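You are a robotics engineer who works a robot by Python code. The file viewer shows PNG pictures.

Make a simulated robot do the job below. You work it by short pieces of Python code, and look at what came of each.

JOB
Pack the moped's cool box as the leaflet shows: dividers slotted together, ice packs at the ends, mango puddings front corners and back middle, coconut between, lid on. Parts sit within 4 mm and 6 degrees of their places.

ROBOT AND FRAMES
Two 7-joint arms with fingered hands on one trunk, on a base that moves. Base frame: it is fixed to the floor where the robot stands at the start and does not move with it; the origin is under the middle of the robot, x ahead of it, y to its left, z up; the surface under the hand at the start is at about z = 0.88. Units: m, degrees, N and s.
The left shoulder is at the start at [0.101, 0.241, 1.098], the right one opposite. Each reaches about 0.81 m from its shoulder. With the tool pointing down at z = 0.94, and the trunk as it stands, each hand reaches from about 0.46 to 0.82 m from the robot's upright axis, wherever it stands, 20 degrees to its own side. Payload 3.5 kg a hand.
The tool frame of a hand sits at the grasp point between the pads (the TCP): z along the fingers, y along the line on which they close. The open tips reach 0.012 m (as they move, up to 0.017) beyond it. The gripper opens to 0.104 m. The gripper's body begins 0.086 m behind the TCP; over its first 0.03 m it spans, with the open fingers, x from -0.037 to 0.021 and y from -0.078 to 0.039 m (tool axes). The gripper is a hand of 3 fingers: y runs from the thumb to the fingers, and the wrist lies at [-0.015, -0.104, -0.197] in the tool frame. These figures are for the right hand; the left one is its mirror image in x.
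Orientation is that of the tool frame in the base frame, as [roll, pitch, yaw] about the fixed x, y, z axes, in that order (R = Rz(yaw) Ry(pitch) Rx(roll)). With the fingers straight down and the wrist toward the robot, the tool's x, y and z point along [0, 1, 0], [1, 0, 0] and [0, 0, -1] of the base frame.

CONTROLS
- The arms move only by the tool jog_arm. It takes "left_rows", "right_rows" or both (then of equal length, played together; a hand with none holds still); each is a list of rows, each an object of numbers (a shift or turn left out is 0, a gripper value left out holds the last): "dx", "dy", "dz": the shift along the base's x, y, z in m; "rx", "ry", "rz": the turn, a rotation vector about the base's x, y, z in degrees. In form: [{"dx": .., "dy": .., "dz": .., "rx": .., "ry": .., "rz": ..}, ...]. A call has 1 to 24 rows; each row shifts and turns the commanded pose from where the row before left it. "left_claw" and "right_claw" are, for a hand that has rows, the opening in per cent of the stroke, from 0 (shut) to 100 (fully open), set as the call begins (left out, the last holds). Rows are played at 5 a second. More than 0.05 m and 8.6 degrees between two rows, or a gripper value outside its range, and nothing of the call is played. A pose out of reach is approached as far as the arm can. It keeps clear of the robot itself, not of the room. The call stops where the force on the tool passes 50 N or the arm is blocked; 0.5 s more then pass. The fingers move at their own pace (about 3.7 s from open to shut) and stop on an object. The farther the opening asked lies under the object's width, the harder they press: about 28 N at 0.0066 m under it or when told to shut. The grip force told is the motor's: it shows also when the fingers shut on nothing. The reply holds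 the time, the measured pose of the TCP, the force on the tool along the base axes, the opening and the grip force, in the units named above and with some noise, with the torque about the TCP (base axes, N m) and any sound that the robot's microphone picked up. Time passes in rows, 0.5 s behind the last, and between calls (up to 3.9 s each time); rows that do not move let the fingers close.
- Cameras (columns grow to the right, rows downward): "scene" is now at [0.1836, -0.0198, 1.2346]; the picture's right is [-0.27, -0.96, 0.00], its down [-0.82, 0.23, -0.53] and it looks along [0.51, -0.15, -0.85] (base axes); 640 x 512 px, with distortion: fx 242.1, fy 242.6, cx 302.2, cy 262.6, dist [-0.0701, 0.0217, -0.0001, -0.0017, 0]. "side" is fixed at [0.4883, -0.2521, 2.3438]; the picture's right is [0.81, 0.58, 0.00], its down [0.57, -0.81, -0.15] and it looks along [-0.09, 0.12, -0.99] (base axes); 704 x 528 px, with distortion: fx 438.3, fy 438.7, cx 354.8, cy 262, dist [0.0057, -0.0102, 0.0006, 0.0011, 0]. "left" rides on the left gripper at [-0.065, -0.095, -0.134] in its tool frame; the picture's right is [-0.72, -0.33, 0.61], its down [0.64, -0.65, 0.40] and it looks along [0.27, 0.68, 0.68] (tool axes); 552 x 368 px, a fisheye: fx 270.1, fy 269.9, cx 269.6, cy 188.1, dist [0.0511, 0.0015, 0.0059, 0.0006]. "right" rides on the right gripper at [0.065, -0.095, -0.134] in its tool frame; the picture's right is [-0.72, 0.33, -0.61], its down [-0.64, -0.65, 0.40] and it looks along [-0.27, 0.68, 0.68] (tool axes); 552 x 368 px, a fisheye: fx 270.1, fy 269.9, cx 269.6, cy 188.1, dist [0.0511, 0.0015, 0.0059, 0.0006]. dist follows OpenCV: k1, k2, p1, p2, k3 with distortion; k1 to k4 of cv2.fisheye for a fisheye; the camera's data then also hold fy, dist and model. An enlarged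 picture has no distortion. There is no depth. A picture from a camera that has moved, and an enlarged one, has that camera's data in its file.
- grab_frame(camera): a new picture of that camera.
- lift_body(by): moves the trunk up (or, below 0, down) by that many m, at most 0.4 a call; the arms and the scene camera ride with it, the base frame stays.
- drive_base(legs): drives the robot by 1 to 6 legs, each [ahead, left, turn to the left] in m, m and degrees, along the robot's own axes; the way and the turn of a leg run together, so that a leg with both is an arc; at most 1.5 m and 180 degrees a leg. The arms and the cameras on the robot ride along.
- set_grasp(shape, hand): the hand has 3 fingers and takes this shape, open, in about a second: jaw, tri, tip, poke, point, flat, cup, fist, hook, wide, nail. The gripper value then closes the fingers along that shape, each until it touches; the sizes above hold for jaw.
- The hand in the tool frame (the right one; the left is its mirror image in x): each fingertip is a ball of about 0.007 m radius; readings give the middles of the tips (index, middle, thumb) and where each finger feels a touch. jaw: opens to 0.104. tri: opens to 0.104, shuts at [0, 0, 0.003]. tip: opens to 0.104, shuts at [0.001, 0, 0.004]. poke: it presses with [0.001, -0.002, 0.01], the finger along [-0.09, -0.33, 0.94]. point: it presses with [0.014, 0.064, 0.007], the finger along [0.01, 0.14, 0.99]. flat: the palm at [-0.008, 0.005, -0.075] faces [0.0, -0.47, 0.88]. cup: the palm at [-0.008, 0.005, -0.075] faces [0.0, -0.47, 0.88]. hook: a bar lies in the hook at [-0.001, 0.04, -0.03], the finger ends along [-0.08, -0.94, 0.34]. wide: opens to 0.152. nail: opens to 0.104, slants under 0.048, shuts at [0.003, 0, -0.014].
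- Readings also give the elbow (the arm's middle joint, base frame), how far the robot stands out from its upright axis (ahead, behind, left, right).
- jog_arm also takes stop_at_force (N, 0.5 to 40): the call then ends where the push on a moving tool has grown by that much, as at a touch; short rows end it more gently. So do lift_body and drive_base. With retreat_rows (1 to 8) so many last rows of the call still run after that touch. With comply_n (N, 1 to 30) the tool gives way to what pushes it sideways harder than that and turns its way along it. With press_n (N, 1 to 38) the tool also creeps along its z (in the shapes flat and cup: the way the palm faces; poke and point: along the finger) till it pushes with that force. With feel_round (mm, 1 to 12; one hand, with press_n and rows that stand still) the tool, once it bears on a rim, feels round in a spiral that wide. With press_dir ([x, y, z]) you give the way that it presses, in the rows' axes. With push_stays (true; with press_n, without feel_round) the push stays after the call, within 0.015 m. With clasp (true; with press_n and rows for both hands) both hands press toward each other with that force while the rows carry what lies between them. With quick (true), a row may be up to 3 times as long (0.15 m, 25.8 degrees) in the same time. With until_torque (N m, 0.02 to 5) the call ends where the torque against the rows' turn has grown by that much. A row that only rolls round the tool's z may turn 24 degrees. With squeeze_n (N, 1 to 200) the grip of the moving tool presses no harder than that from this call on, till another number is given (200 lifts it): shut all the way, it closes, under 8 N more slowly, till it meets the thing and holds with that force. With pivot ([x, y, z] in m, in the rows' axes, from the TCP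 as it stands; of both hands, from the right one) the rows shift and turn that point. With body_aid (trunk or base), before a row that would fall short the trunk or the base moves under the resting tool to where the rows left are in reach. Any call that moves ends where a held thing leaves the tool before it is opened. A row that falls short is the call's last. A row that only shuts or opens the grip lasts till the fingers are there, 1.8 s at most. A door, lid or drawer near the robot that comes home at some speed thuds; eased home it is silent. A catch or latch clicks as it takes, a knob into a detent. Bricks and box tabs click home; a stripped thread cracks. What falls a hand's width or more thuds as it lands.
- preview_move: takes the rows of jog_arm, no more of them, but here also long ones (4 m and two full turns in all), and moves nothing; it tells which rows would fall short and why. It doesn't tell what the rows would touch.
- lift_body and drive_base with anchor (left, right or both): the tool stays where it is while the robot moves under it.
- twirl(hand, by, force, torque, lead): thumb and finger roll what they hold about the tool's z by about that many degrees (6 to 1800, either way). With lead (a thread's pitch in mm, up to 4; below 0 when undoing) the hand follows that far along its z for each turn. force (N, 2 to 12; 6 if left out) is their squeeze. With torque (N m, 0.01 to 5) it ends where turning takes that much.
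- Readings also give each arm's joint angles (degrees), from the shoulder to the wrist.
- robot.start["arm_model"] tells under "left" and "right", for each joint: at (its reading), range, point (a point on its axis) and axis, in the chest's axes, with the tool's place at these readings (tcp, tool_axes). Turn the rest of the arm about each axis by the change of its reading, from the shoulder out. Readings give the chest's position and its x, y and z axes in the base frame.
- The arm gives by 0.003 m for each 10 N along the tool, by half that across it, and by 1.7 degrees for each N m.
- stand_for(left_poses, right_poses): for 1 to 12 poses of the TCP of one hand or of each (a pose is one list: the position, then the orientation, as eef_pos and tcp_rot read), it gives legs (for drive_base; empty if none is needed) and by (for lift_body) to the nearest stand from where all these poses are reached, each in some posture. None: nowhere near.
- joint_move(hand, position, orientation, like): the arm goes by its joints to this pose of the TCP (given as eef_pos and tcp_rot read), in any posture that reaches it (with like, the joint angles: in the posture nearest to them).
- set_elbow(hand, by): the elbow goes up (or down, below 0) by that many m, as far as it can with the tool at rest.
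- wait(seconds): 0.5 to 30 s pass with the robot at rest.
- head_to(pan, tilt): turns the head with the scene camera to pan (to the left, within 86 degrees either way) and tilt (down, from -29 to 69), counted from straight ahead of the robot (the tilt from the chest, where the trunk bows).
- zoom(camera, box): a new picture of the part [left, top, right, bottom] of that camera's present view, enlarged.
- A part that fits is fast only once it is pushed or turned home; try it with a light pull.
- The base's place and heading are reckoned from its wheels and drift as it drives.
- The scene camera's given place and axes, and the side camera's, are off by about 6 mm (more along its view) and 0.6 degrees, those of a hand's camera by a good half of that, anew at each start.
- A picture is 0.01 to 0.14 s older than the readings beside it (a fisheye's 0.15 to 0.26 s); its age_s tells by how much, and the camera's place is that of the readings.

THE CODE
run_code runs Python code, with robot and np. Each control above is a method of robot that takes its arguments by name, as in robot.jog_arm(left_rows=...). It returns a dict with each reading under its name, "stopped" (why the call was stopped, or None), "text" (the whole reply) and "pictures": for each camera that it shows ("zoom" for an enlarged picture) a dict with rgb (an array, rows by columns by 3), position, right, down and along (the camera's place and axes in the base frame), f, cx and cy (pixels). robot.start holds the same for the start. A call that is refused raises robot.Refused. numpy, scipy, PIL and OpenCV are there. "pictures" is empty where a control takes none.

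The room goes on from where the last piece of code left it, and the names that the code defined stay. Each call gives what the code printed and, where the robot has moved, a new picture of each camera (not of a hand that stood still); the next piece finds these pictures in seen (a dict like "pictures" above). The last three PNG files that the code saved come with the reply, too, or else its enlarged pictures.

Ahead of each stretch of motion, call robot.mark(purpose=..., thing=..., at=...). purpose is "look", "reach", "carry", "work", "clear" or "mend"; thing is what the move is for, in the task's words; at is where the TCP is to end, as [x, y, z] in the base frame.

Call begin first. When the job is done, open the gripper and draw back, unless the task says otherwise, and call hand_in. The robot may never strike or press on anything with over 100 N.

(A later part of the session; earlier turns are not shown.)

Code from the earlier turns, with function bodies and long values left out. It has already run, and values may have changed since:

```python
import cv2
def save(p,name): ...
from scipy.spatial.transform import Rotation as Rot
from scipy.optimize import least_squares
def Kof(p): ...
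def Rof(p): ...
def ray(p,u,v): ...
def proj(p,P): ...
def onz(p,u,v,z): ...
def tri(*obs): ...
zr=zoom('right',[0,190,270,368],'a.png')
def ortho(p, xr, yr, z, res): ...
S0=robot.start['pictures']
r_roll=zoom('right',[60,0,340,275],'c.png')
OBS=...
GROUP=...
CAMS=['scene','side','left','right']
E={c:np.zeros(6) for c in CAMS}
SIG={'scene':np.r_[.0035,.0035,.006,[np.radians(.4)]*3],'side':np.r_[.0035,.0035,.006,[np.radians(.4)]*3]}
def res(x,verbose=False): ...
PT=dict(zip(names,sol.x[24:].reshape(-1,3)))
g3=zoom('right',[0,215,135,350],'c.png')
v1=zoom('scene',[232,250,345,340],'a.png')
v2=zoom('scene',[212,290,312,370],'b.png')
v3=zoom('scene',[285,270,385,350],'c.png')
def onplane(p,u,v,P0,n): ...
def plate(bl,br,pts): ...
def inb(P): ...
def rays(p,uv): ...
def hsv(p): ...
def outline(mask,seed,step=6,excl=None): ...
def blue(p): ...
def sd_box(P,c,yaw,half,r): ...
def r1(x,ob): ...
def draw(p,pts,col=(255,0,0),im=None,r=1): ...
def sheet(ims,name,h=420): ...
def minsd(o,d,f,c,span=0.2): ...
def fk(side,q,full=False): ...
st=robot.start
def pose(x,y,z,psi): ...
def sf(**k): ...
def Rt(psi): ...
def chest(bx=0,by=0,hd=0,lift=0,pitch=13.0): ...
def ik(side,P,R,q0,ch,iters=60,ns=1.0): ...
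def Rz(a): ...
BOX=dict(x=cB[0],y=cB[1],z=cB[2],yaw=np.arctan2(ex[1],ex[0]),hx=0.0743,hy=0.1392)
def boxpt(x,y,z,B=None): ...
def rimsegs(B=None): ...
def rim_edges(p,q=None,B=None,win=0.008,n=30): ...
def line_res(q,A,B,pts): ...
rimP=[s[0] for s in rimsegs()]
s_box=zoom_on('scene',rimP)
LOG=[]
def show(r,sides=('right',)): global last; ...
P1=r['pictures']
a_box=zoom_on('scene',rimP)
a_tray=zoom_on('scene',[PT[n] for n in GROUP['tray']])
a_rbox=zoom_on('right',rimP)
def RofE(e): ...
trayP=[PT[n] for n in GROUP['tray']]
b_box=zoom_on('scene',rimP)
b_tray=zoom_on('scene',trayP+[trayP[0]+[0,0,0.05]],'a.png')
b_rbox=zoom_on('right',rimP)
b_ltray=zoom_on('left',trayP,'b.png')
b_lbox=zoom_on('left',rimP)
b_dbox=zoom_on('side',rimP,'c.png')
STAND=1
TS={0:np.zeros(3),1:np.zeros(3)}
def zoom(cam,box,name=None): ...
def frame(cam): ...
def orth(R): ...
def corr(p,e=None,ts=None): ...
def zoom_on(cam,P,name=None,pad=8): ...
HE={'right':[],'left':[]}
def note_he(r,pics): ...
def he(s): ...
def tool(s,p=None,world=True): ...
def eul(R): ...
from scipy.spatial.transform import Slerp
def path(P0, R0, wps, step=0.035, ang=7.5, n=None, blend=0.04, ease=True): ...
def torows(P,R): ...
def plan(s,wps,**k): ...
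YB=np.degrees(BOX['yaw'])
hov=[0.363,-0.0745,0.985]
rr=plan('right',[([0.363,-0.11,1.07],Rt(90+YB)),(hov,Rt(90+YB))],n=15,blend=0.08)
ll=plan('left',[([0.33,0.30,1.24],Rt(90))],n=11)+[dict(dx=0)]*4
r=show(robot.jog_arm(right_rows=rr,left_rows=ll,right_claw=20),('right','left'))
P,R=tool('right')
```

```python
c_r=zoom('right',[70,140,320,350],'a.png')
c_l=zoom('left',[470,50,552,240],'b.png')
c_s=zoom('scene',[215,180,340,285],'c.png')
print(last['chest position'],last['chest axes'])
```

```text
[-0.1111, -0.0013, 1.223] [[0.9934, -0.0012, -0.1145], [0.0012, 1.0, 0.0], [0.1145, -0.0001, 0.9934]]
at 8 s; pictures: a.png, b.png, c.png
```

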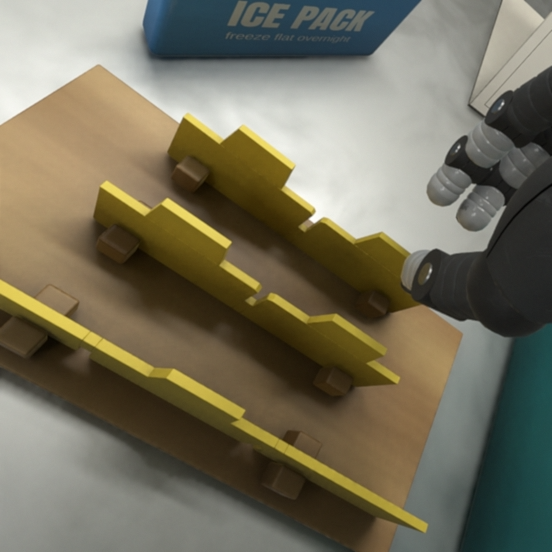

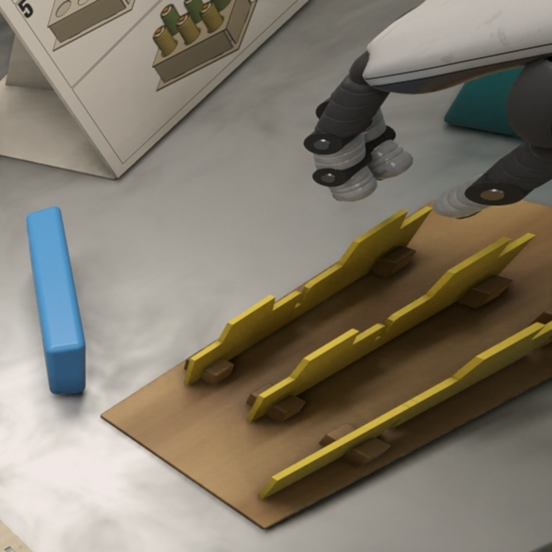

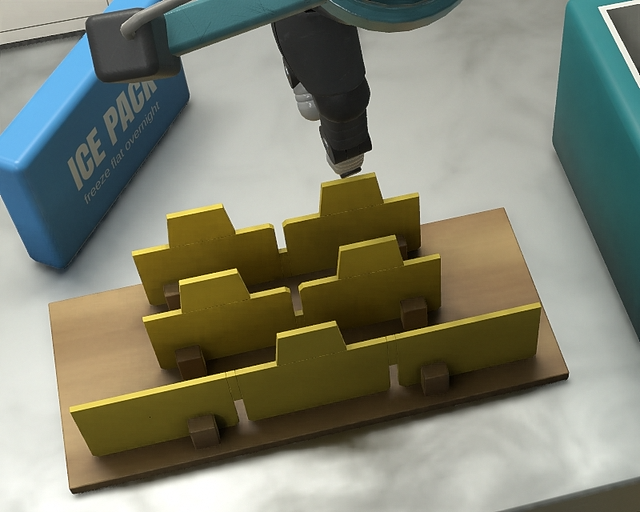

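```python
OBS['rollBR']=[o for o in OBS['rollBR'] if o[0] is not r_roll]
def add(p,**k):
    for n,(u,v) in k.items(): OBS.setdefault(n,[]).append((p,u,v))
add(a_tray,trayFL=(41,211),trayFR=(533,113),trayNR=(609,285),trayNL=(57,409))
add(a_rbox,trayFR=(169,82),trayNR=(35,178))
add(b_tray,trayFL=(77,214),trayFR=(538,118),trayNR=(605,287),trayNL=(99,404))
add(b_ltray,trayFL=(32,246),trayFR=(296,82),trayNR=(449,214),trayNL=(120,385))
add(b_dbox,trayFR=(574,91),trayNR=(459,8))
add(c_r,trayFL=(99,65),trayFR=(462,334),f_tl=(185.5,115.5),f_L1=(242,127),f_L2=(294,166),f_R1=(381,234),m_tl=(104,184),m_L1=(165,201),m_L2=(229,245),m_R1=(334,317),m_R2=(384,352),m_tr=(398,379),l_1=(169,373),l_2=(243,414),l_tr=(427,528))
add(c_l,trayFL=(100,415),trayNL=(266,527),f_tl=(188,359),f_L1=(229,321),f_L2=(272,296),f_R2=(403,210),f_tr=(429,207),m_tl=(260,397),m_L1=(307,359),m_L2=(354,330),m_R2=(504,237),m_tr=(532,234),l_tl=(273,479))
add(c_s,trayFL=(49,303),trayFR=(503,208),trayNR=(569,374),trayNL=(70,488),f_tl=(132,252),f_L1=(167,216),f_L2=(222,205.5),f_R1=(323,185),f_R2=(374,175),f_tr=(419,194.5),m_tl=(143,319),m_L1=(180,282),m_L2=(237,270),m_R1=(341,248),m_R2=(395,237),m_tr=(440,256),l_tl=(71,409),l_1=(278,335.5),l_2=(336,323),l_tr=(541,305))
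add(v1,f_tl=(38,192.5),f_L1=(103.5,133.5),f_L2=(208.5,109.5),f_R1=(393,66),f_R2=(494,44),f_tr=(563,68.5),m_tl=(58,337),m_L1=(129,281),m_L2=(241.5,254.5),m_R1=(438,205.5),m_R2=(542.5,180.5),m_tr=(613.5,197.5),l_1=(325.5,406),l_2=(442,375.5))
add(v2,l_tl=(38,358),l_1=(496,202),l_2=(625,169)); add(v3,l_tr=(579.5,215),l_1=(27,328),l_2=(158.5,295))
add(b_ltray,l_tl=(106,356),l_tr=(410,193),m_tr=(295,169),f_tr=(246,121),m_tl=(112,274),f_tl=(78,224))
Pb,Rb=tool('right',world=False); tips=np.array(last['right_fingertips'])@Rb.T+Pb
KNOWN=[(c_r,443,191,tips[0],1),(c_r,473,216,tips[1],1),(c_l,358,184,tips[0],1),(c_l,396,161,tips[1],1),(c_l,452,201,tips[2],1),(c_r,419,268,tips[2],1),(c_s,347,160,tips[2],1)]
RIM=[(p,rim_edges(p)) for p in (s_box,b_dbox,zr,g3,a_box,a_rbox,b_box,b_rbox,b_lbox)]
def bundle(verbose=True):
    global PT
    names=list(OBS); X0=np.array([PT[n] if n in PT else tri(*[(corr(p),u,v) for p,u,v in OBS[n]])[0] for n in names]); sk=[k for k in TS if k]; bk=['x','y','z','yaw','hx','hy']
    byp={}
    for i,n in enumerate(names):
        for p,u,v in OBS[n]: byp.setdefault(id(p),[p,[],[]]); byp[id(p)][1].append(i); byp[id(p)][2].append((u,v))
    n0=30+3*len(sk)
    def res(x,vb=False):
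        e={c:x[6*i:6*i+6] for i,c in enumerate(CAMS)}; B=dict(zip(bk,x[24:30])); ts={0:np.zeros(3),**{k:x[30+3*i:33+3*i] for i,k in enumerate(sk)}}; X=x[n0:].reshape(-1,3); r=[]
        cq=lambda p:corr(p,e[p['cam']],ts[p.get('stand',0)])
        for p,ii,uv in byp.values():
            d=proj(cq(p),X[ii])-uv; r+=list(d.ravel()/0.8)
            if vb:
                for i,dd in zip(ii,d):
                    if np.abs(dd).max()>1.8: print(names[i],p['cam'],p.get('stand',0),np.round(dd,1))
        sg=rimsegs(B)
        for p,ed in RIM:
            q=cq(p)
            for k,pts in ed:
                d=line_res(q,*sg[k],pts); r+=list(d/1.2)
                if vb and np.abs(d).max()>1.3: print('rim',p['cam'],p.get('stand',0),k,np.round(d[[0,-1]],1))
        for p,u,v,P,s in KNOWN:
            o,d=ray(cq(p),u,v); Pw=Rz(ts[s][2])@P+[*ts[s][:2],0]; m=np.cross(np.cross(Pw-o,d),d); r+=list(m/0.002)
            if vb: print('tip',p['cam'],np.round(m*1000,1))
        for c in CAMS: r+=list(e[c]/SIG[c])
        for k in sk: r+=list(ts[k]/[0.004,0.004,0.005]/(1 if k==1 else 5))
        for g in GROUP.values():
            zz=np.array([X[names.index(n),2] for n in g]); r+=list((zz-zz.mean())/0.0003)
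        return np.array(r)
    x0=np.r_[np.concatenate([E[c] for c in CAMS]),[BOX[k] for k in bk],np.concatenate([TS[k] for k in sk]),X0.ravel()]
    sol=least_squares(res,x0,x_scale=0.003,loss='soft_l1',max_nfev=25); x=sol.x; res(x,verbose)
    sd=np.sqrt(np.diag(np.linalg.inv(sol.jac.T@sol.jac)))
    for i,c in enumerate(CAMS): E[c]=x[6*i:6*i+6]; print(c,np.round(E[c][:3]*1000,1),np.round(np.degrees(E[c][3:]),2),np.round(sd[6*i:6*i+3]*1000,1))
    BOX.update(zip(bk,x[24:30])); print('BOX',x[24:30],np.degrees(x[27]),sd[24:30])
    for i,k in enumerate(sk): TS[k]=x[30+3*i:33+3*i]; print('stand',k,TS[k])
    PT=dict(zip(names,x[n0:].reshape(-1,3)))
bundle()
for n in PT:
    if n[1]=='_' or n[:4] in('tray','card'): print(n,PT[n])
print(tool('right')[0])
```

```text
trayNL side 0 [-2.  -0.8]
m_tr right 1 [-0.1  2.2]
trayNL left 1 [-2.4 -0. ]
f_tl scene 1 [0.6 2.7]
trayNR right 0 [-3.   0.5]
rollB scene 0 [2.3 0.2]
rollBR side 0 [-2.4 -0.1]
rollTR side 0 [-3.   0.4]
rim right 1 1 [1.5 1.7]
rim right 1 2 [1.7 1.5]
rim right 1 1 [-1.5 -0.6]
rim left 1 1 [-1.2 -1.6]
tip right [-1.3 -0.1 -1. ]
tip right [-0.9  0.2 -0.8]
tip left [-1.2 -1.7  0.9]
tip left [-2.3 -2.   0.8]
tip left [ 0.7  0.8 -0.4]
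tip right [ 0.   2.  -0.9]
tip scene [-1.1 -1.1 -0.9]
scene [-4.5 -5.2  6. ] [ 0.1  -0.36  0.22] [1.  0.9 1.8]
side [-0.7  1.8  2.8] [-0.17 -0.29  0.13] [2.7 2.8 1.8]
left [-1.3 -4.5  1.5] [ 0.34 -0.05  0.08] [1.4 1.3 1.6]
right [-0.3 -2.1  0.5] [-0.54 -0.41 -0.03] [0.8 1.  1.8]
BOX [ 0.3309 -0.3495  0.9831 -0.0154  0.0745  0.1388] -0.8851155250075644 [0.0012 0.0011 0.0015 0.0011 0.0001 0.0001]
stand 1 [0.     0.0018 0.0006]
trayFL [0.3837 0.0784 0.8864]
trayFR [ 0.3798 -0.1601  0.8863]
trayNR [ 0.2708 -0.1584  0.8859]
trayNL [0.2743 0.08   0.8863]
cardA [0.5648 0.2    0.8835]
cardB [0.5676 0.3614 0.8835]
cardC [0.4221 0.4166 0.8836]
cardD [0.2446 0.1884 0.8834]
f_tl [0.3692 0.0293 0.9248]
f_L1 [0.3679 0.0083 0.9471]
f_L2 [ 0.3675 -0.0173  0.9469]
f_R1 [ 0.3676 -0.0645  0.9458]
m_tl [0.3284 0.0298 0.9265]
m_L1 [0.3278 0.009  0.9477]
m_L2 [ 0.3277 -0.0167  0.9466]
m_R1 [ 0.3272 -0.0638  0.9464]
m_R2 [ 0.3268 -0.0894  0.946 ]
m_tr [ 0.3259 -0.1098  0.9272]
l_1 [ 0.2878 -0.0265  0.9463]
l_2 [ 0.2876 -0.0527  0.9454]
l_tr [ 0.2858 -0.1465  0.9264]
f_R2 [ 0.3667 -0.0904  0.946 ]
f_tr [ 0.3658 -0.1107  0.9267]
l_tl [0.2888 0.0671 0.9263]
[ 0.3627 -0.0736  0.987 ]
at 8 s; pictures: none, as the robot has not moved
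```

```python
def jog(s,rows,claw=None,**k):
    a={s+'_rows':rows}
    if claw is not None: a[s+'_claw']=claw
    r=show(robot.jog_arm(**a,**k),(s,)); p=frame(s); note_he(r,{s:p}); P,R=tool(s,p); print('   tool',P,eul(R)); return r
def go(s,wps,claw=None,pk={},**k): return jog(s,plan(s,wps,**pk),claw,**k)
Z=dict(dx=0)
g=[0.3673,-0.075,0.937]
robot.mark(purpose='reach',thing='short divider',at=g)
r=go('right',[([0.3673,-0.075,0.965],Rt(89.1)),(g,Rt(89.1))],pk=dict(n=5,blend=0.015))
d_l=zoom('left',[470,80,552,240],'b.png'); d_r=zoom('right',[90,120,340,330],'a.png')
```

```text
t 9.1 stopped: None
  right [0.3686, -0.0753, 0.9373] [179.8, 0.0, 88.8] F [0.0, 0.7, -0.2] T [0.02, 0.02, -0.01] w 0.0213 gf 0.1
   q [86.8, 27.3, -94.8, 105.9, -138.3, 79.1, -93.5] elbow [0.1837, -0.3555, 1.1712] tips [[0.0066, 0.0179, 0.0037], [-0.011, 0.0179, 0.0042], [0.0008, -0.0182, 0.0021]]
   right joints allow a turn about the tool's z of [130.0, -50.0]
   tool [ 0.3693 -0.0735  0.938 ] [179.79  -0.09  88.86]
at 9 s; pictures: scene, right, side, b.png, a.png
```

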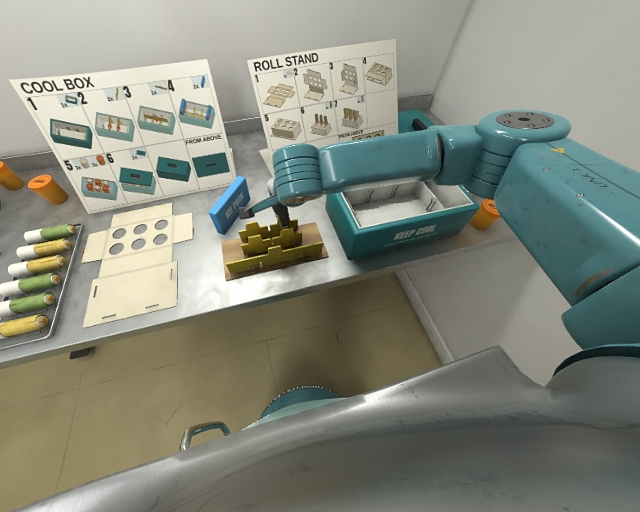

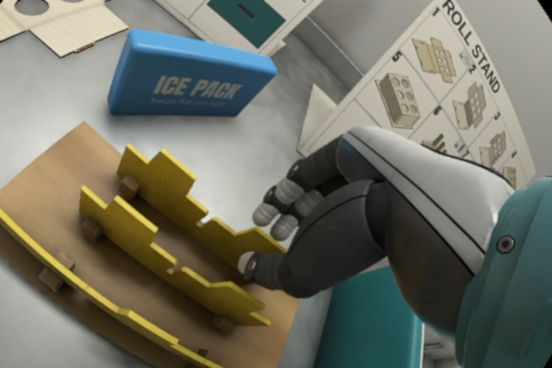

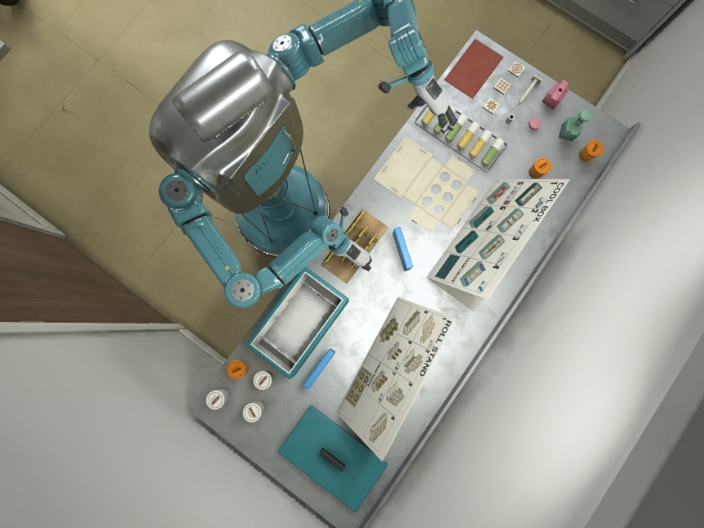

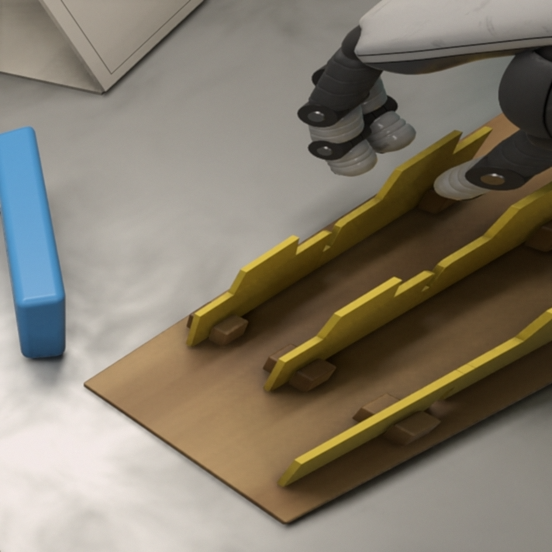

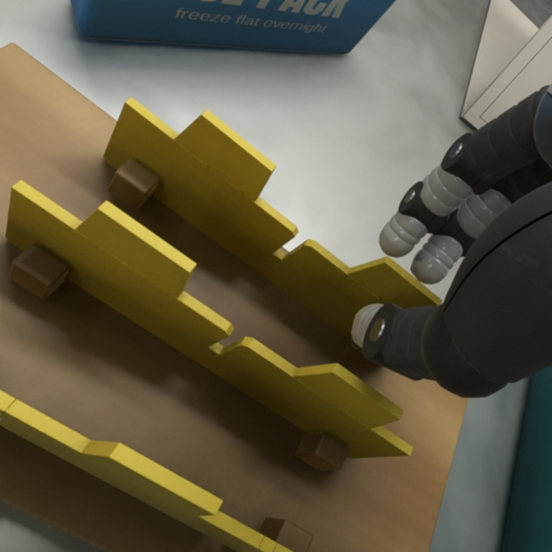

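```python
add(d_r,trayFL=(13,43),f_tl=(129,100),f_L1=(206,113),f_L2=(274.5,168),f_R1=(386,259),m_tl=(17,183),m_L1=(105,204),m_L2=(193,266),m_R1=(333,366),m_R2=(401,414),m_tr=(410,452),l_1=(113,449),l_2=(219,506))
add(d_l,trayFL=(83,384),trayNL=(286,522),f_tl=(193,315),f_L1=(243,269),f_L2=(296,237),f_R2=(458,130),f_tr=(489,127),m_tl=(277,362),m_L1=(336,315),m_L2=(396,279),l_tl=(295,464))
def key(p): return (p['cam'],tuple(np.round(p['position'],4)))
NZ={}
def bundle(verbose=True):
    global PT
    from scipy.sparse import lil_matrix
    names=list(OBS); X0=np.array([PT[n] if n in PT else tri(*[(corr(p),u,v) for p,u,v in OBS[n]])[0] for n in names]); sk=[k for k in TS if k]; bk=['x','y','z','yaw','hx','hy']
    byp={}
    for i,n in enumerate(names):
        for p,u,v in OBS[n]: byp.setdefault(id(p),[p,[],[]]); byp[id(p)][1].append(i); byp[id(p)][2].append((u,v))
    ks=sorted({key(p) for p in [b[0] for b in byp.values()]+[a[0] for a in RIM] if p['cam']!='side'})
    n1=30+3*len(sk); n0=n1+6*len(ks); memo={}
    def res(x,vb=False):
        e={c:x[6*i:6*i+6] for i,c in enumerate(CAMS)}; B=dict(zip(bk,x[24:30])); ts={0:np.zeros(3),**{k:x[30+3*i:33+3*i] for i,k in enumerate(sk)}}; X=x[n0:].reshape(-1,3); r=[]
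        nz=dict(zip(ks,x[n1:n0].reshape(-1,6)))
        def cq(p):
            ee=e[p['cam']]+nz.get(p.setdefault('key',None) or key(p),0); p['key']=key(p) if p['key'] is None else p['key']; t=ts[p.get('stand',0)]; h=(id(p),ee.tobytes(),t.tobytes())
            if h not in memo: memo[h]=corr(p,ee,t)
            return memo[h]
        for p,ii,uv in byp.values():
            d=proj(cq(p),X[ii])-uv; r+=list(d.ravel()/0.8)
            if vb:
                for i,dd in zip(ii,d):
                    if np.abs(dd).max()>1.8: print(names[i],p['cam'],p.get('stand',0),np.round(dd,1))
        sg=rimsegs(B)
        for p,ed in RIM:
            q=cq(p)
            for k,pts in ed:
                d=line_res(q,*sg[k],pts); r+=list(d/1.2)
                if vb and np.abs(d).max()>1.3: print('rim',p['cam'],p.get('stand',0),k,np.round(d[[0,-1]],1))
        for p,u,v,P,s in KNOWN:
            o,d=ray(cq(p),u,v); Pw=Rz(ts[s][2])@P+[*ts[s][:2],0]; m=((Pw-o)@d)*d-(Pw-o); r+=list(m/0.002)
            if vb: print('tip',p['cam'],np.round(m*1000,1))
        for c in CAMS: r+=list(e[c]/SIG[c])
        r+=list((x[n1:n0].reshape(-1,6)/np.r_[[0.001]*3,[0.002]*3]).ravel())
        for k in sk: r+=list(ts[k]/[0.004,0.004,0.005]/(1 if k==1 else 5))
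        for g in GROUP.values():
            zz=np.array([X[names.index(n),2] for n in g]); r+=list((zz-zz.mean())/0.0003)
        return np.array(r)
    x0=np.r_[np.concatenate([E[c] for c in CAMS]),[BOX[k] for k in bk],np.concatenate([TS[k] for k in sk]),np.concatenate([NZ.get(k,np.zeros(6)) for k in ks]),X0.ravel()]
    sol=least_squares(res,x0,x_scale=0.003,loss='soft_l1',f_scale=1.5,max_nfev=12); x=sol.x; res(x,verbose)
    sd=np.sqrt(np.diag(np.linalg.inv(sol.jac.T@sol.jac)))
    for i,c in enumerate(CAMS): E[c]=x[6*i:6*i+6]; print(c,np.round(E[c][:3]*1000,1),np.round(np.degrees(E[c][3:]),2),np.round(sd[6*i:6*i+3]*1000,1))
    BOX.update(zip(bk,x[24:30])); print('BOX',x[24:30],np.degrees(x[27]),sd[24:30])
    for i,k in enumerate(sk): TS[k]=x[30+3*i:33+3*i]; print('stand',k,TS[k])
    NZ.update(zip(ks,x[n1:n0].reshape(-1,6))); PT=dict(zip(names,x[n0:].reshape(-1,3)))
import time; t0=time.time(); bundle(); print(time.time()-t0)
for n in PT:
    if n[1]=='_' or n[:4] in('tray','card'): print(n,PT[n])
def tool_from_cam(s,q):
    # true tool pose from a true camera pose
    o,Rc=he(s); R0=Rof(q)@Rot.from_rotvec(E[s][3:]).as_matrix().T; R=R0@Rc.T
    return q['position']-R0@E[s][:3]-R@o,R
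for p in (c_r,d_r):
    P,R=tool_from_cam('right',corr(p,E['right']+NZ[key(p)])); print(P,eul(R))
print([h[0] for h in HE['right']])
```

```text
trayNL side 0 [-1.8 -0.7]
f_R2 scene 1 [ 2.  -0.7]
rollC right 0 [-1.8 -0.3]
tip right [-1.1  0.2 -0.9]
tip right [-0.7  0.4 -0.8]
tip left [-0.7 -1.3  0.7]
tip left [-1.8 -1.6  0.7]
tip left [ 1.1  1.2 -0.7]
tip right [ 0.   2.2 -1. ]
tip scene [-1.1 -0.5 -0.9]
scene [-3.7 -5.   5.2] [ 0.1  -0.43  0.02] [1.2 1.1 1.8]
side [-0.9  0.5  0.6] [-0.21 -0.31 -0.05] [2.6 2.5 2.8]
left [-1.5 -3.   0.7] [ 0.32 -0.14 -0.09] [1.4 1.2 1.6]
right [ 1.  -0.4 -0.7] [-0.17 -0.49 -0.05] [1.  1.  1.7]
BOX [ 0.3308 -0.3503  0.9832 -0.012   0.0746  0.139 ] -0.6876836493655969 [0.0014 0.0014 0.0015 0.0025 0.0002 0.0003]
stand 1 [-0.001   0.0013  0.0002]
4.4149885177612305
trayFL [0.3824 0.0787 0.8861]
trayFR [ 0.3794 -0.1605  0.8861]
trayNR [ 0.2703 -0.1592  0.8855]
trayNL [0.273  0.0797 0.8861]
cardA [0.5633 0.2008 0.8834]
cardB [0.5657 0.3623 0.8835]
cardC [0.4198 0.4171 0.8835]
cardD [0.2425 0.1882 0.8834]
f_tl [0.3683 0.0295 0.9247]
f_L1 [0.367  0.0083 0.9468]
f_L2 [ 0.3666 -0.0172  0.9467]
f_R1 [ 0.3666 -0.0646  0.9458]
m_tl [0.3278 0.0301 0.925 ]
m_L1 [0.3272 0.009  0.9465]
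m_L2 [ 0.3269 -0.0167  0.9461]
m_R1 [ 0.3267 -0.0641  0.9453]
m_R2 [ 0.3261 -0.0898  0.9457]
m_tr [ 0.3253 -0.1102  0.9266]
l_1 [ 0.2864 -0.0267  0.9469]
l_2 [ 0.2864 -0.0529  0.9457]
l_tr [ 0.2849 -0.1469  0.9266]
f_R2 [ 0.366  -0.0905  0.9459]
f_tr [ 0.3654 -0.111   0.9263]
l_tl [0.2879 0.0674 0.9249]
[ 0.3618 -0.0728  0.9866] [179.85  -0.08  89.38]
[ 0.3676 -0.0754  0.9388] [179.77   0.01  88.95]
[array([ 0.063 , -0.0951, -0.1354]), array([ 0.0638, -0.0936, -0.1343]), array([ 0.0635, -0.0938, -0.1342]), array([ 0.0642, -0.0942, -0.1349])]
at 9 s; pictures: none, as the robot has not moved
```

```python
CMD={'right':[np.array([0.3676,-0.0754,0.9386]),RofE([179.8,0,88.95])],'left':list(tool('left'))}
RES={'right':[],'left':[]}
def plan(s,wps,**k): return torows(*path(*CMD[s],wps,**k))
def toW(P): ts=TS[STAND]; return Rz(ts[2])@np.array(P)+[ts[0],ts[1],0]
def advance(s,rows,r):
    B=Rz(TS[STAND][2]); p=r['pictures'].get(s) or frame(s); p['cam']=s; p['stand']=STAND; note_he(r,{s:p}); P,R=tool(s,p); P2=toW(r[s+'_eef_pos']); M=(P+P2)/2
    for w in rows:
        CMD[s][0]=CMD[s][0]+B@[w.get(k,0) for k in ('dx','dy','dz')]; CMD[s][1]=Rot.from_rotvec(B@np.radians([w.get(k,0) for k in ('rx','ry','rz')])).as_matrix()@CMD[s][1]
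    print('   cmd',CMD[s][0],eul(CMD[s][1]),'meas',M,eul(R),'diff mm',np.round((M-CMD[s][0])*1000,1))
    if r['stopped'] or np.linalg.norm(M-CMD[s][0])>0.004: CMD[s]=[M,R]; print('   (cmd reset)')
def jog(s,rows,claw=None,**k):
    a={s+'_rows':rows}
    if claw is not None: a[s+'_claw']=claw
    r=show(robot.jog_arm(**a,**k),(s,)); advance(s,rows,r); return r
r=jog('right',[dict(dx=-0.0007,dz=-0.0016),Z,Z,Z,Z],claw=0,squeeze_n=20)
e_l=zoom('left',[470,80,552,240],'b.png'); e_r=zoom('right',[90,120,340,330],'a.png')
```

```text
t 10.6 stopped: None
  right [0.3665, -0.0754, 0.9346] [179.8, 0.0, 88.8] F [0.8, -0.4, 0.6] T [-0.02, -0.03, -0.02] w 0.001 gf 19.3
   q [86.7, 27.5, -94.9, 106.2, -138.5, 79.1, -93.3] elbow [0.1841, -0.3565, 1.1683] tips [[0.0066, 0.0034, 0.0034], [-0.0117, 0.0035, 0.0037], [0.0004, -0.0091, 0.0018]]
   left_mean force [-0.22, 0.06, -0.09]
   right_mean force [0.05, -0.05, -0.05]
   right_touch [[0.0062, -0.0008, 0.0037], [-0.0106, -0.0007, 0.0026], [0.0, -0.0036, 0.0017]]
   right joints allow a turn about the tool's z of [130.0, -50.0]
   cmd [ 0.3669 -0.0754  0.937 ] [179.8    0.    88.95] meas [ 0.3659 -0.075   0.9347] [179.8   -0.05  88.8 ] diff mm [-1.   0.4 -2.3]
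at 11 s; pictures: scene, right, side, b.png, a.png
```

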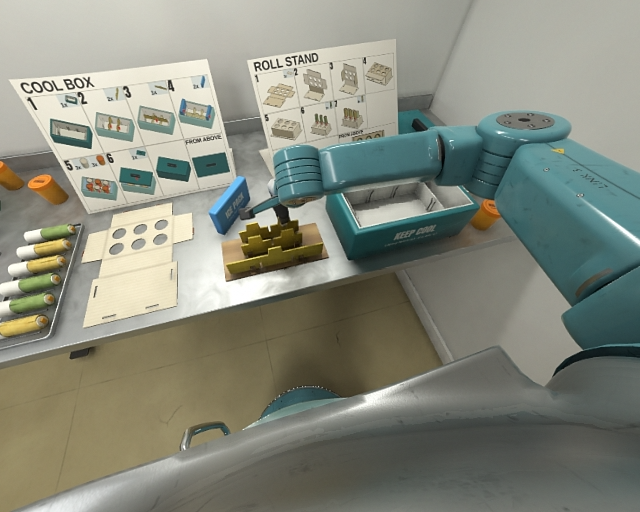

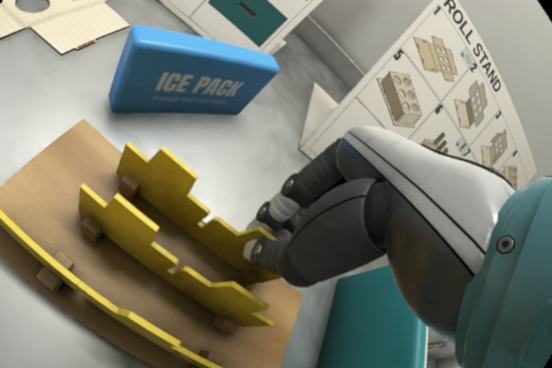

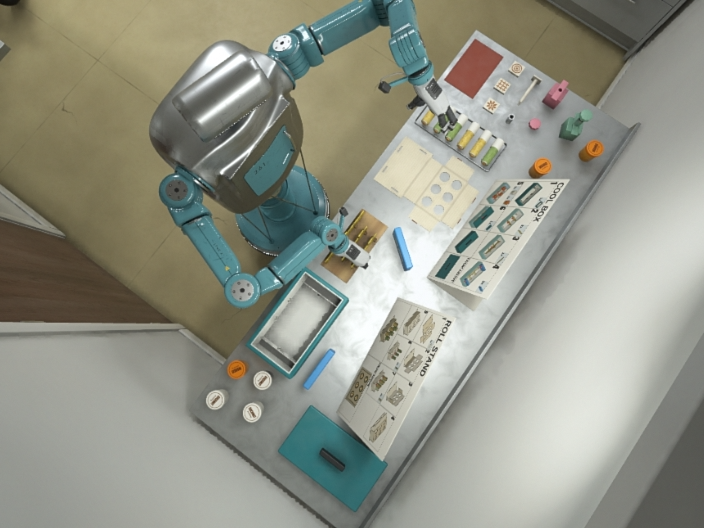

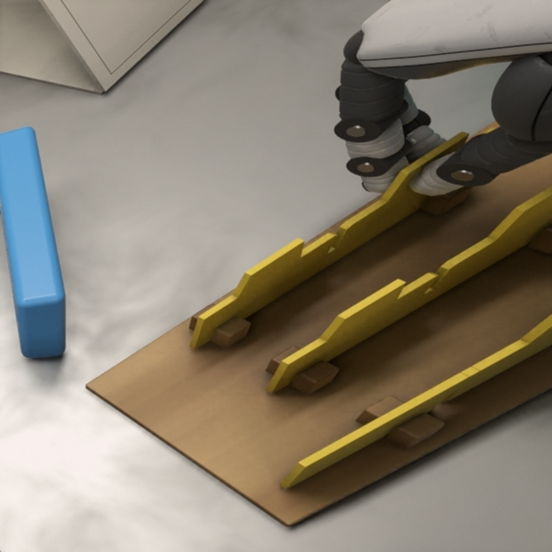

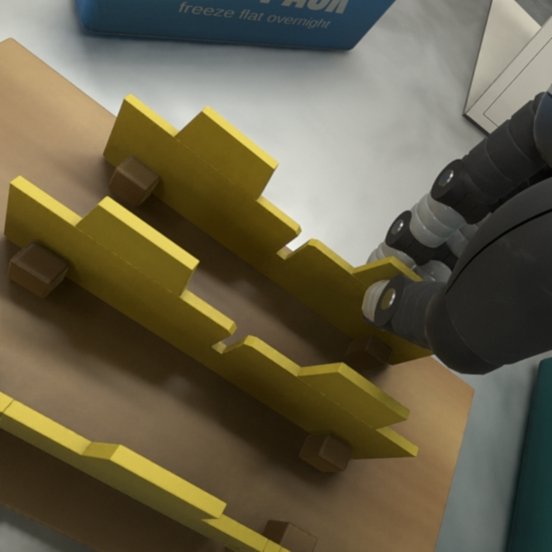

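```python
YB=np.degrees(BOX['yaw']); P0=CMD['right'][0].copy(); R0=CMD['right'][1]
hov=boxpt(-0.0345,-0.0365-0.0025,0.064)
rows=plan('right',[(P0+[0,0,0.09],R0),([0.36,-0.14,1.065],Rt(72)),(hov+[0,0.01,0.018],Rt(YB+2)),(hov,Rt(YB))],n=17,blend=0.04)
rows=[dict(dz=0.005)]+rows; rows[1]['dz']-=0.005
pv=robot.preview_move(right_rows=rows)['text']; print(pv)
if pv.startswith('every'):
    robot.mark(purpose='carry',thing='short divider',at=list(hov))
    r=jog('right',rows)
    f_r=zoom('right',[60,60,400,368],'a.png'); f_s=zoom_on('scene',[s[0] for s in rimsegs()]+[hov+[0.1,0,0.02]],'b.png'); f_d=zoom_on('side',[s[0] for s in rimsegs()],'c.png')
```

```text
every row is in reach
right fingertips at the last pose, as now bent (base frame): [[0.299, -0.393, 1.041], [0.284, -0.393, 1.042], [0.295, -0.381, 1.043]]
t 15.1 stopped: None
  right [0.2962, -0.389, 1.044] [-179.8, 0.1, -0.9] F [0.6, 0.6, 1.0] T [0.0, 0.01, -0.07] w 0.0 gf 2.9
   q [124.8, 54.9, -121.8, 110.5, -101.1, 105.9, -40.3] elbow [0.0862, -0.4764, 1.2975] tips [[0.0062, 0.002, 0.0035], [-0.0104, 0.0018, 0.0032], [-0.0009, -0.0044, -0.0005]]
   right joints allow a turn about the tool's z of [240.0, -110.0]
   cmd [ 0.2958 -0.3889  1.0472] [-180.      0.     -0.69] meas [ 0.2964 -0.388   1.0442] [-179.85    0.19   -0.81] diff mm [ 0.6  0.9 -3. ]
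at 15 s; pictures: scene, right, side, a.png, b.png, c.png
```

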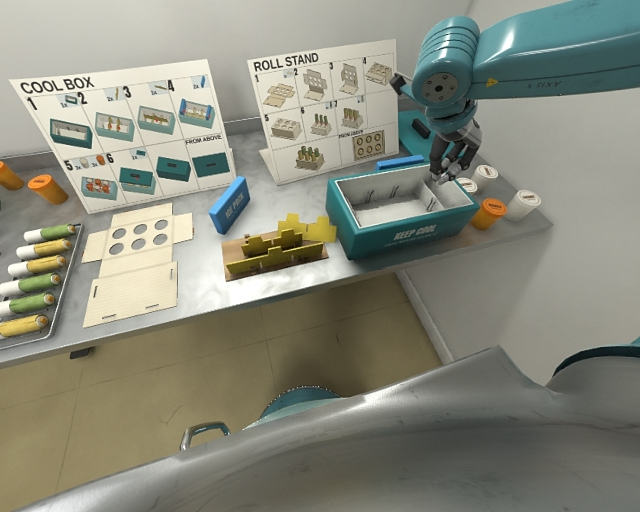

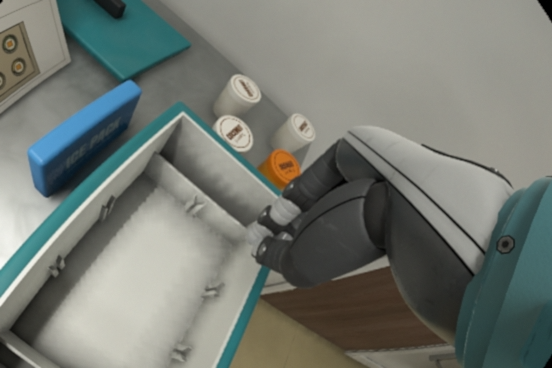

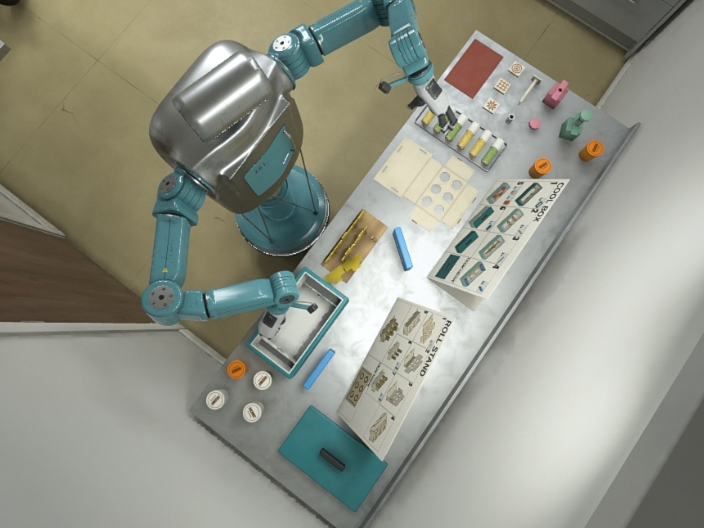

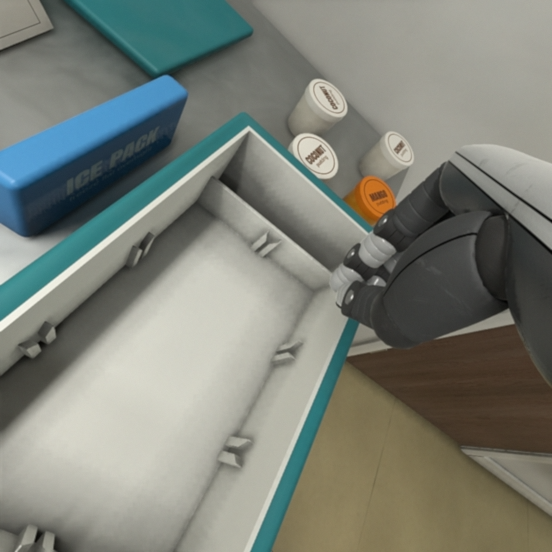

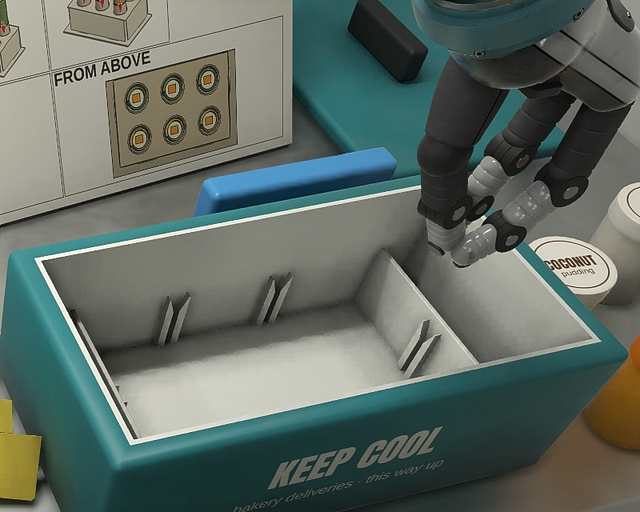

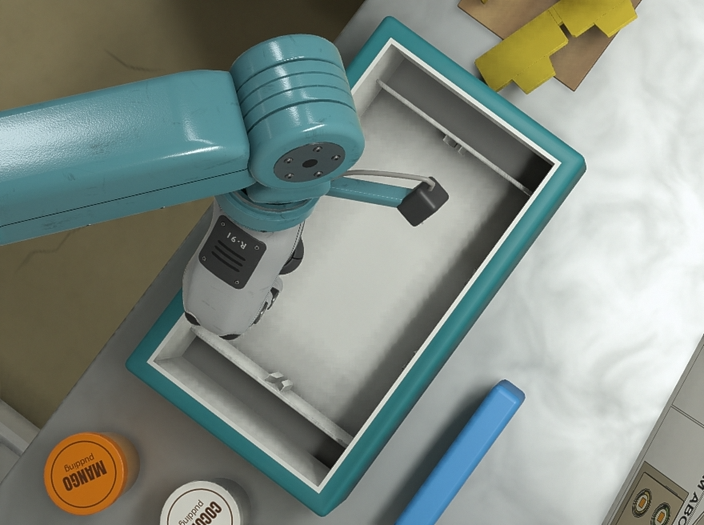

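```python
print(r['text'])
h_s=zoom('scene',[240,195,350,283],'a.png'); h_d=zoom('side',[305,230,385,300],'b.png'); h_l=zoom('left',[470,60,552,220],'c.png')
```

```text
time_s: 15.1
left_eef_pos: [0.3264, 0.3013, 1.2402]
left_tcp_rot: [179.7, -0.1, 89.9]
left_force: [0.2, 0.4, 0.8]
left_wrist_torque: [-0.01, 0.01, -0.02]
left_grip_width: 0.1038
left_finger_force: 0.2
left_shape: jaw
left_fingertips: [[-0.0065, 0.058, 0.0039], [0.0111, 0.0588, 0.0036], [0.0003, -0.0595, 0.0025]]
left_joint angles: [116.6, 61.4, -71.2, 107.8, 83.3, -95.9, 44.7]
left_elbow: [0.0626, 0.4904, 1.2873]
right_eef_pos: [0.2962, -0.389, 1.044]
right_tcp_rot: [-179.8, 0.1, -0.9]
right_force: [0.6, 0.6, 1.0]
right_wrist_torque: [0.0, 0.01, -0.07]
right_grip_width: 0.0
right_finger_force: 2.9
right_shape: jaw
right_fingertips: [[0.0062, 0.002, 0.0035], [-0.0104, 0.0018, 0.0032], [-0.0009, -0.0044, -0.0005]]
right_joint angles: [124.8, 54.9, -121.8, 110.5, -101.1, 105.9, -40.3]
right_elbow: [0.0862, -0.4764, 1.2975]
right joints allow a turn about the tool's z of: [240.0, -110.0]
trunk travel left (down, up): [-0.317, 0.437]
robot x, y, heading: [-0.1535, -0.0019, -0.1]
stands out: [0.555, 0.24, 0.563, 0.548]
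chest position: [-0.1111, -0.0012, 1.223]
chest axes: [[0.9934, -0.0012, -0.1145], [0.0012, 1.0, -0.0001], [0.1145, -0.0001, 0.9934]]
head pan, tilt: [-16.0, 58.0]
at 15 s; pictures: a.png, b.png, c.png
```

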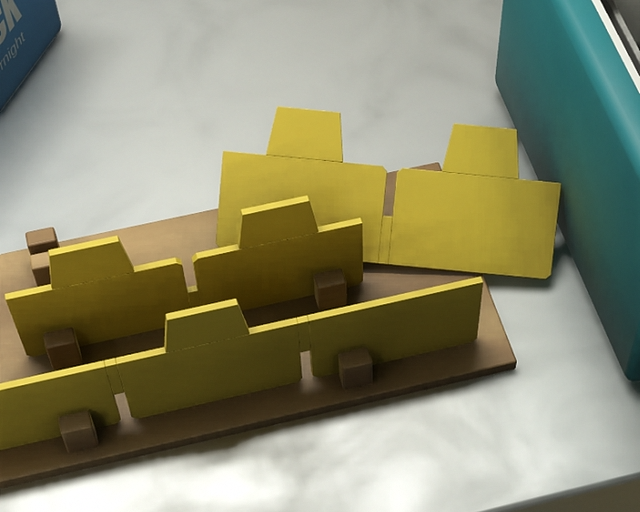

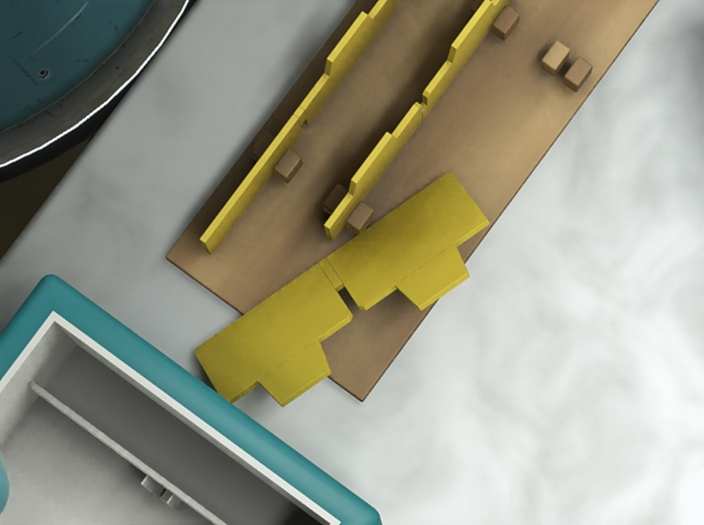

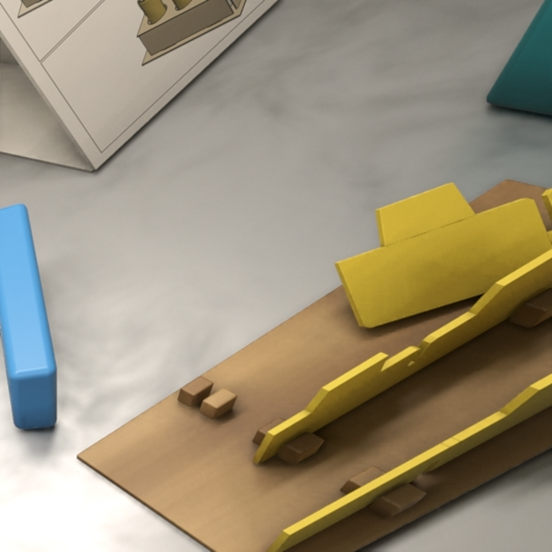

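```python
for p in (b_dbox,f_d,f_s,f_r):
    e=rim_edges(p); sg=rimsegs(); print(p['cam'],p['f'],[(k,len(pts),np.round(line_res(corr(p),*sg[k],pts)[[0,-1]],1)) for k,pts in e])
# short divider model: s along the length, n normal, h up from the bottom edge
def fit_rigid(obs,x0):
    def rs(x): 
        R=Rot.from_rotvec(x[3:]).as_matrix(); return np.concatenate([proj(q,R@np.array(m)+x[:3])[0]-uv for q,m,uv in obs])
    s=least_squares(rs,x0,x_scale=0.01,loss='soft_l1'); print('res',np.round(s.fun,1)); return s.x[:3],Rot.from_rotvec(s.x[3:]).as_matrix()
qs,qd,ql=corr(h_s),corr(h_d),corr(h_l)
n_=-0.0015
obs=[(qs,(n_,0.07,0.04),(223,152)),(qs,(n_,0.0495,0.06),(278,108)),(qs,(n_,0.0235,0.06),(340,112)),(qs,(n_,-0.0235,0.06),(454,124)),(qs,(n_,-0.0495,0.06),(517,128)),(qs,(n_,-0.07,0.04),(560,183)),(qs,(n_,-0.0695,0.0005),(551,276)),
(qd,(n_,0.07,0.04),(490,222)),(qd,(n_,0.0495,0.06),(470,275)),(qd,(n_,0.0235,0.06),(421,310)),(qd,(n_,-0.0235,0.06),(331,372)),(qd,(n_,-0.0495,0.06),(282,406)),(qd,(n_,-0.07,0.04),(230,402)),(qd,(n_,-0.0695,0.0005),(194,350)),(qd,(n_,0.0695,0.0005),(452,172)),
(ql,(n_,0.07,0.04),(338,263)),(ql,(n_,0.0495,0.06),(379,208)),(ql,(n_,0.0235,0.06),(453,182))]
PF,RF=fit_rigid(obs,np.r_[0.33,-0.13,0.887,Rot.from_euler('xyz',[0,60,-20],degrees=True).as_rotvec()])
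print(PF,eul(RF)); print(RF)
for nm,m in dict(botL=(0.0015,0.07,0),botR=(0.0015,-0.07,0),tabL=(0,0.0365,0.05),tabLtop=(0,0.0365,0.06),tabR=(0,-0.0365,0.05),topR=(0,-0.07,0.04)).items(): print(nm,RF@m+PF)
print('tray',onz(qd,362,401,0.886),onz(qd,166,258,0.886),onz(ql,77,456,0.886))
print('mid',onz(qs,361,219.5,0.926),onz(qs,5,295,0.926),onz(qd,331,238,0.926))
print('blocks',[onz(qd,u,v,0.898) for u,v in [(360,203),(373,211),(358,231),(346,222),(555,41),(568,50),(553,68),(541,60),(579,59),(591,68),(578,87),(565,78)]])
print('block h',tri((qs,26,232),(qd,591,68)),tri((ql,178,395),(qd,591,68)))
```

```text
side 1935.2 [(0, 30, array([-0. , -0.1])), (1, 25, array([0.2, 0. ])), (2, 30, array([0.1, 0. ])), (3, 30, array([-0.1, -0.2]))]
side 1951.3 [(0, 30, array([-0.1, -0. ])), (1, 8, array([ 0.2, -0.1])), (2, 30, array([0.2, 0.1])), (3, 30, array([-0. , -0.2]))]
scene 941.2 [(0, 30, array([-0.1, -0.2])), (1, 30, array([0.8, 0.5])), (2, 17, array([0.7, 0.7])), (3, 28, array([-0.2, -0.6]))]
right 323.7 [(1, 15, array([-6.9, -3.6])), (2, 27, array([-1.4, -0.7])), (3, 19, array([1.4, 4.9]))]
res [ 0.6 -1.7 -0.8 -2.   0.1 -0.  -0.4 -1.2 -0.8  0.7  0.2 -0.8 -2.3  1.2 -2.3 -0.3 -1.7  0.  -1.9 -0.6 -1.  -0.3 -1.3  0.1 -5.   3.2 -0.4  0.8 -2.4  0.1 -1.9
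 -0.6 -3.   1.3 -3.7  0.6]
[ 0.3277 -0.1207  0.8898] [  6.29  51.29 -14.87]
[[ 0.6045  0.3377  0.7215]
 [-0.1605  0.9387 -0.3049]
 [-0.7803  0.0685  0.6216]]
botL [ 0.3522 -0.0552  0.8934]
botR [ 0.305  -0.1866  0.8839]
tabL [ 0.3761 -0.1016  0.9234]
tabLtop [ 0.3833 -0.1047  0.9296]
tabR [ 0.3514 -0.1702  0.9184]
topR [ 0.3329 -0.1986  0.9099]
tray [ 0.3778 -0.1605  0.886 ] [ 0.269  -0.1592  0.886 ] [0.3799 0.0791 0.886 ]
mid [ 0.3241 -0.1103  0.926 ] [0.3263 0.03   0.926 ] [ 0.3283 -0.113   0.926 ]
blocks [array([ 0.3265, -0.09  ,  0.898 ]), array([ 0.3333, -0.0896,  0.898 ]), array([ 0.3331, -0.1008,  0.898 ]), array([ 0.3264, -0.1006,  0.898 ]), array([0.3548, 0.0202, 0.898 ]), array([0.3619, 0.0202, 0.898 ]), array([0.3611, 0.0096, 0.898 ]), array([0.3546, 0.0095, 0.898 ]), array([0.3682, 0.0197, 0.898 ]), array([0.375 , 0.0195, 0.898 ]), array([0.3752, 0.0091, 0.898 ]), array([0.3681, 0.009 , 0.898 ])]
block h (array([0.3753, 0.0193, 0.9016]), [0.0004, 0.0004]) (array([0.3747, 0.0203, 0.8942]), [0.0001, 0.0001])
at 15 s; pictures: none, as the robot has not moved
```

```python
RIM+=[(f_r,rim_edges(f_r)),(f_s,rim_edges(f_s))]
f_r2=zoom('right',[0,150,300,368]); RIM.append((f_r2,rim_edges(f_r2)))
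bundle()
P,R=tool_from_cam('right',corr(f_r,E['right']+NZ[key(f_r)])); print('tool',P,eul(R),NZ[key(f_r)])
def corrn(p): return corr(p,E[p['cam']]+NZ.get(key(p),0))
def proj(p,P):
    P=np.atleast_2d(np.array(P,float)); c=(P-p['position'])@Rof(p)
    if 'dist' not in p: return c[:,:2]/c[:,2:]*p['f']+[p['cx'],p['cy']]
    if p.get('model')=='fisheye': return cv2.fisheye.projectPoints(c[None],np.zeros(3),np.zeros(3),Kof(p),np.array(p['dist'],float))[0][0]
    return cv2.projectPoints(c,np.zeros(3),np.zeros(3),Kof(p),np.array(p['dist'],float))[0][:,0]
def fit_rigid(obs,x0):
    def rs(x): 
        R=Rot.from_rotvec(x[3:]).as_matrix(); return np.concatenate([proj(q,R@np.array(m)+x[:3])[0]-uv for q,m,uv in obs])
    s=least_squares(rs,x0,method='lm'); print('res',np.round(s.fun,1)); return s.x[:3],Rot.from_rotvec(s.x[3:]).as_matrix()
def like(p,ref):
    q=dict(p); c=corrn(ref)
    for k in ('position','right','down','along'): q[k]=c[k]
    return q
mp={id(qs):like(h_s,f_s),id(qd):corr(h_d),id(ql):like(h_l,d_l)}
obs2=[(mp[id(q)],m,uv) for q,m,uv in obs]
PF,RF=fit_rigid(obs2,np.r_[PF,Rot.from_matrix(RF).as_rotvec()]); print(PF,eul(RF)); print(RF)
for nm,m in dict(botL=(0.0015,0.07,0),botR=(0.0015,-0.07,0),tabL=(0,0.0365,0.05),tabLtop=(0,0.0365,0.06),tabR=(0,-0.0365,0.05),topR=(0,-0.07,0.04)).items(): print(nm,RF@m+PF)
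q=mp[id(qs)]; print('mid',onz(q,361,219.5,0.9266),onz(q,5,295,0.925),onz(q,242,209,0.9453),onz(q,308,197.5,0.9457)); q=mp[id(ql)]; print(onz(q,268,437,0.925),onz(q,324,390,0.9465),onz(q,385,354,0.9461))
```

```text
trayNL side 0 [-1.9 -0.8]
f_tl scene 1 [0.4 1.8]
f_R2 scene 1 [ 2.1 -0.7]
trayNR right 0 [-1.9  0.6]
rollC right 0 [-1.8 -0.3]
tip right [-1.2 -0.1 -0.9]
tip right [-0.8  0.2 -0.8]
tip left [-0.4 -1.2  0.8]
tip left [-1.5 -1.6  0.7]
tip left [ 1.4  1.3 -0.6]
tip right [ 0.1  1.9 -0.9]
tip scene [-1.2 -1.  -1. ]
scene [-3.2 -5.1  6. ] [ 0.1  -0.44  0.02] [1.1 1.  1.5]
side [-0.8  1.1 -0.5] [-0.23 -0.31 -0.07] [2.6 2.5 2.6]
left [-1.  -3.5  1.2] [ 0.32 -0.15 -0.1 ] [1.2 1.1 1.5]
right [ 1.7  0.  -0.1] [-0.14 -0.5  -0.1 ] [0.9 0.8 1.3]
BOX [ 0.3313 -0.3513  0.9822 -0.0118  0.0747  0.1392] -0.6750381513206813 [0.0011 0.001  0.0013 0.0024 0.0002 0.0003]
stand 1 [-0.0012  0.0014  0.0005]
tool [ 0.297  -0.3883  1.046 ] [-179.85    0.28   -0.57] [ 0.0012 -0.0001 -0.001   0.0018 -0.0006 -0.0038]
res [ 0.8 -1.6 -0.7 -1.9  0.2  0.  -0.3 -1.2 -0.7  0.7  0.4 -0.8 -2.2  1.1 -2.1 -0.6 -1.6 -0.4 -1.7 -1.  -0.7 -0.8 -0.9 -0.4 -4.4  2.9  0.5  0.8 -2.   0.2 -1.4
 -0.5 -2.2  1.3 -2.7  0.5]
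[ 0.3284 -0.1212  0.889 ] [  6.31  50.94 -14.83]
[[ 0.6091  0.3369  0.718 ]
 [-0.1613  0.939  -0.3038]
 [-0.7765  0.0692  0.6263]]
botL [ 0.3529 -0.0558  0.8926]
botR [ 0.3057 -0.1872  0.883 ]
tabL [ 0.3766 -0.1022  0.9228]
tabLtop [ 0.3838 -0.1052  0.9291]
tabR [ 0.352  -0.1707  0.9178]
topR [ 0.3335 -0.1991  0.9092]
mid [ 0.3237 -0.1106  0.9266] [0.3271 0.0295 0.925 ] [ 0.3263 -0.0647  0.9453] [ 0.3245 -0.09    0.9457]
[0.3252 0.0311 0.925 ] [0.3254 0.0096 0.9465] [ 0.3249 -0.017   0.9461]
at 15 s; pictures: 133_zoom.png
```

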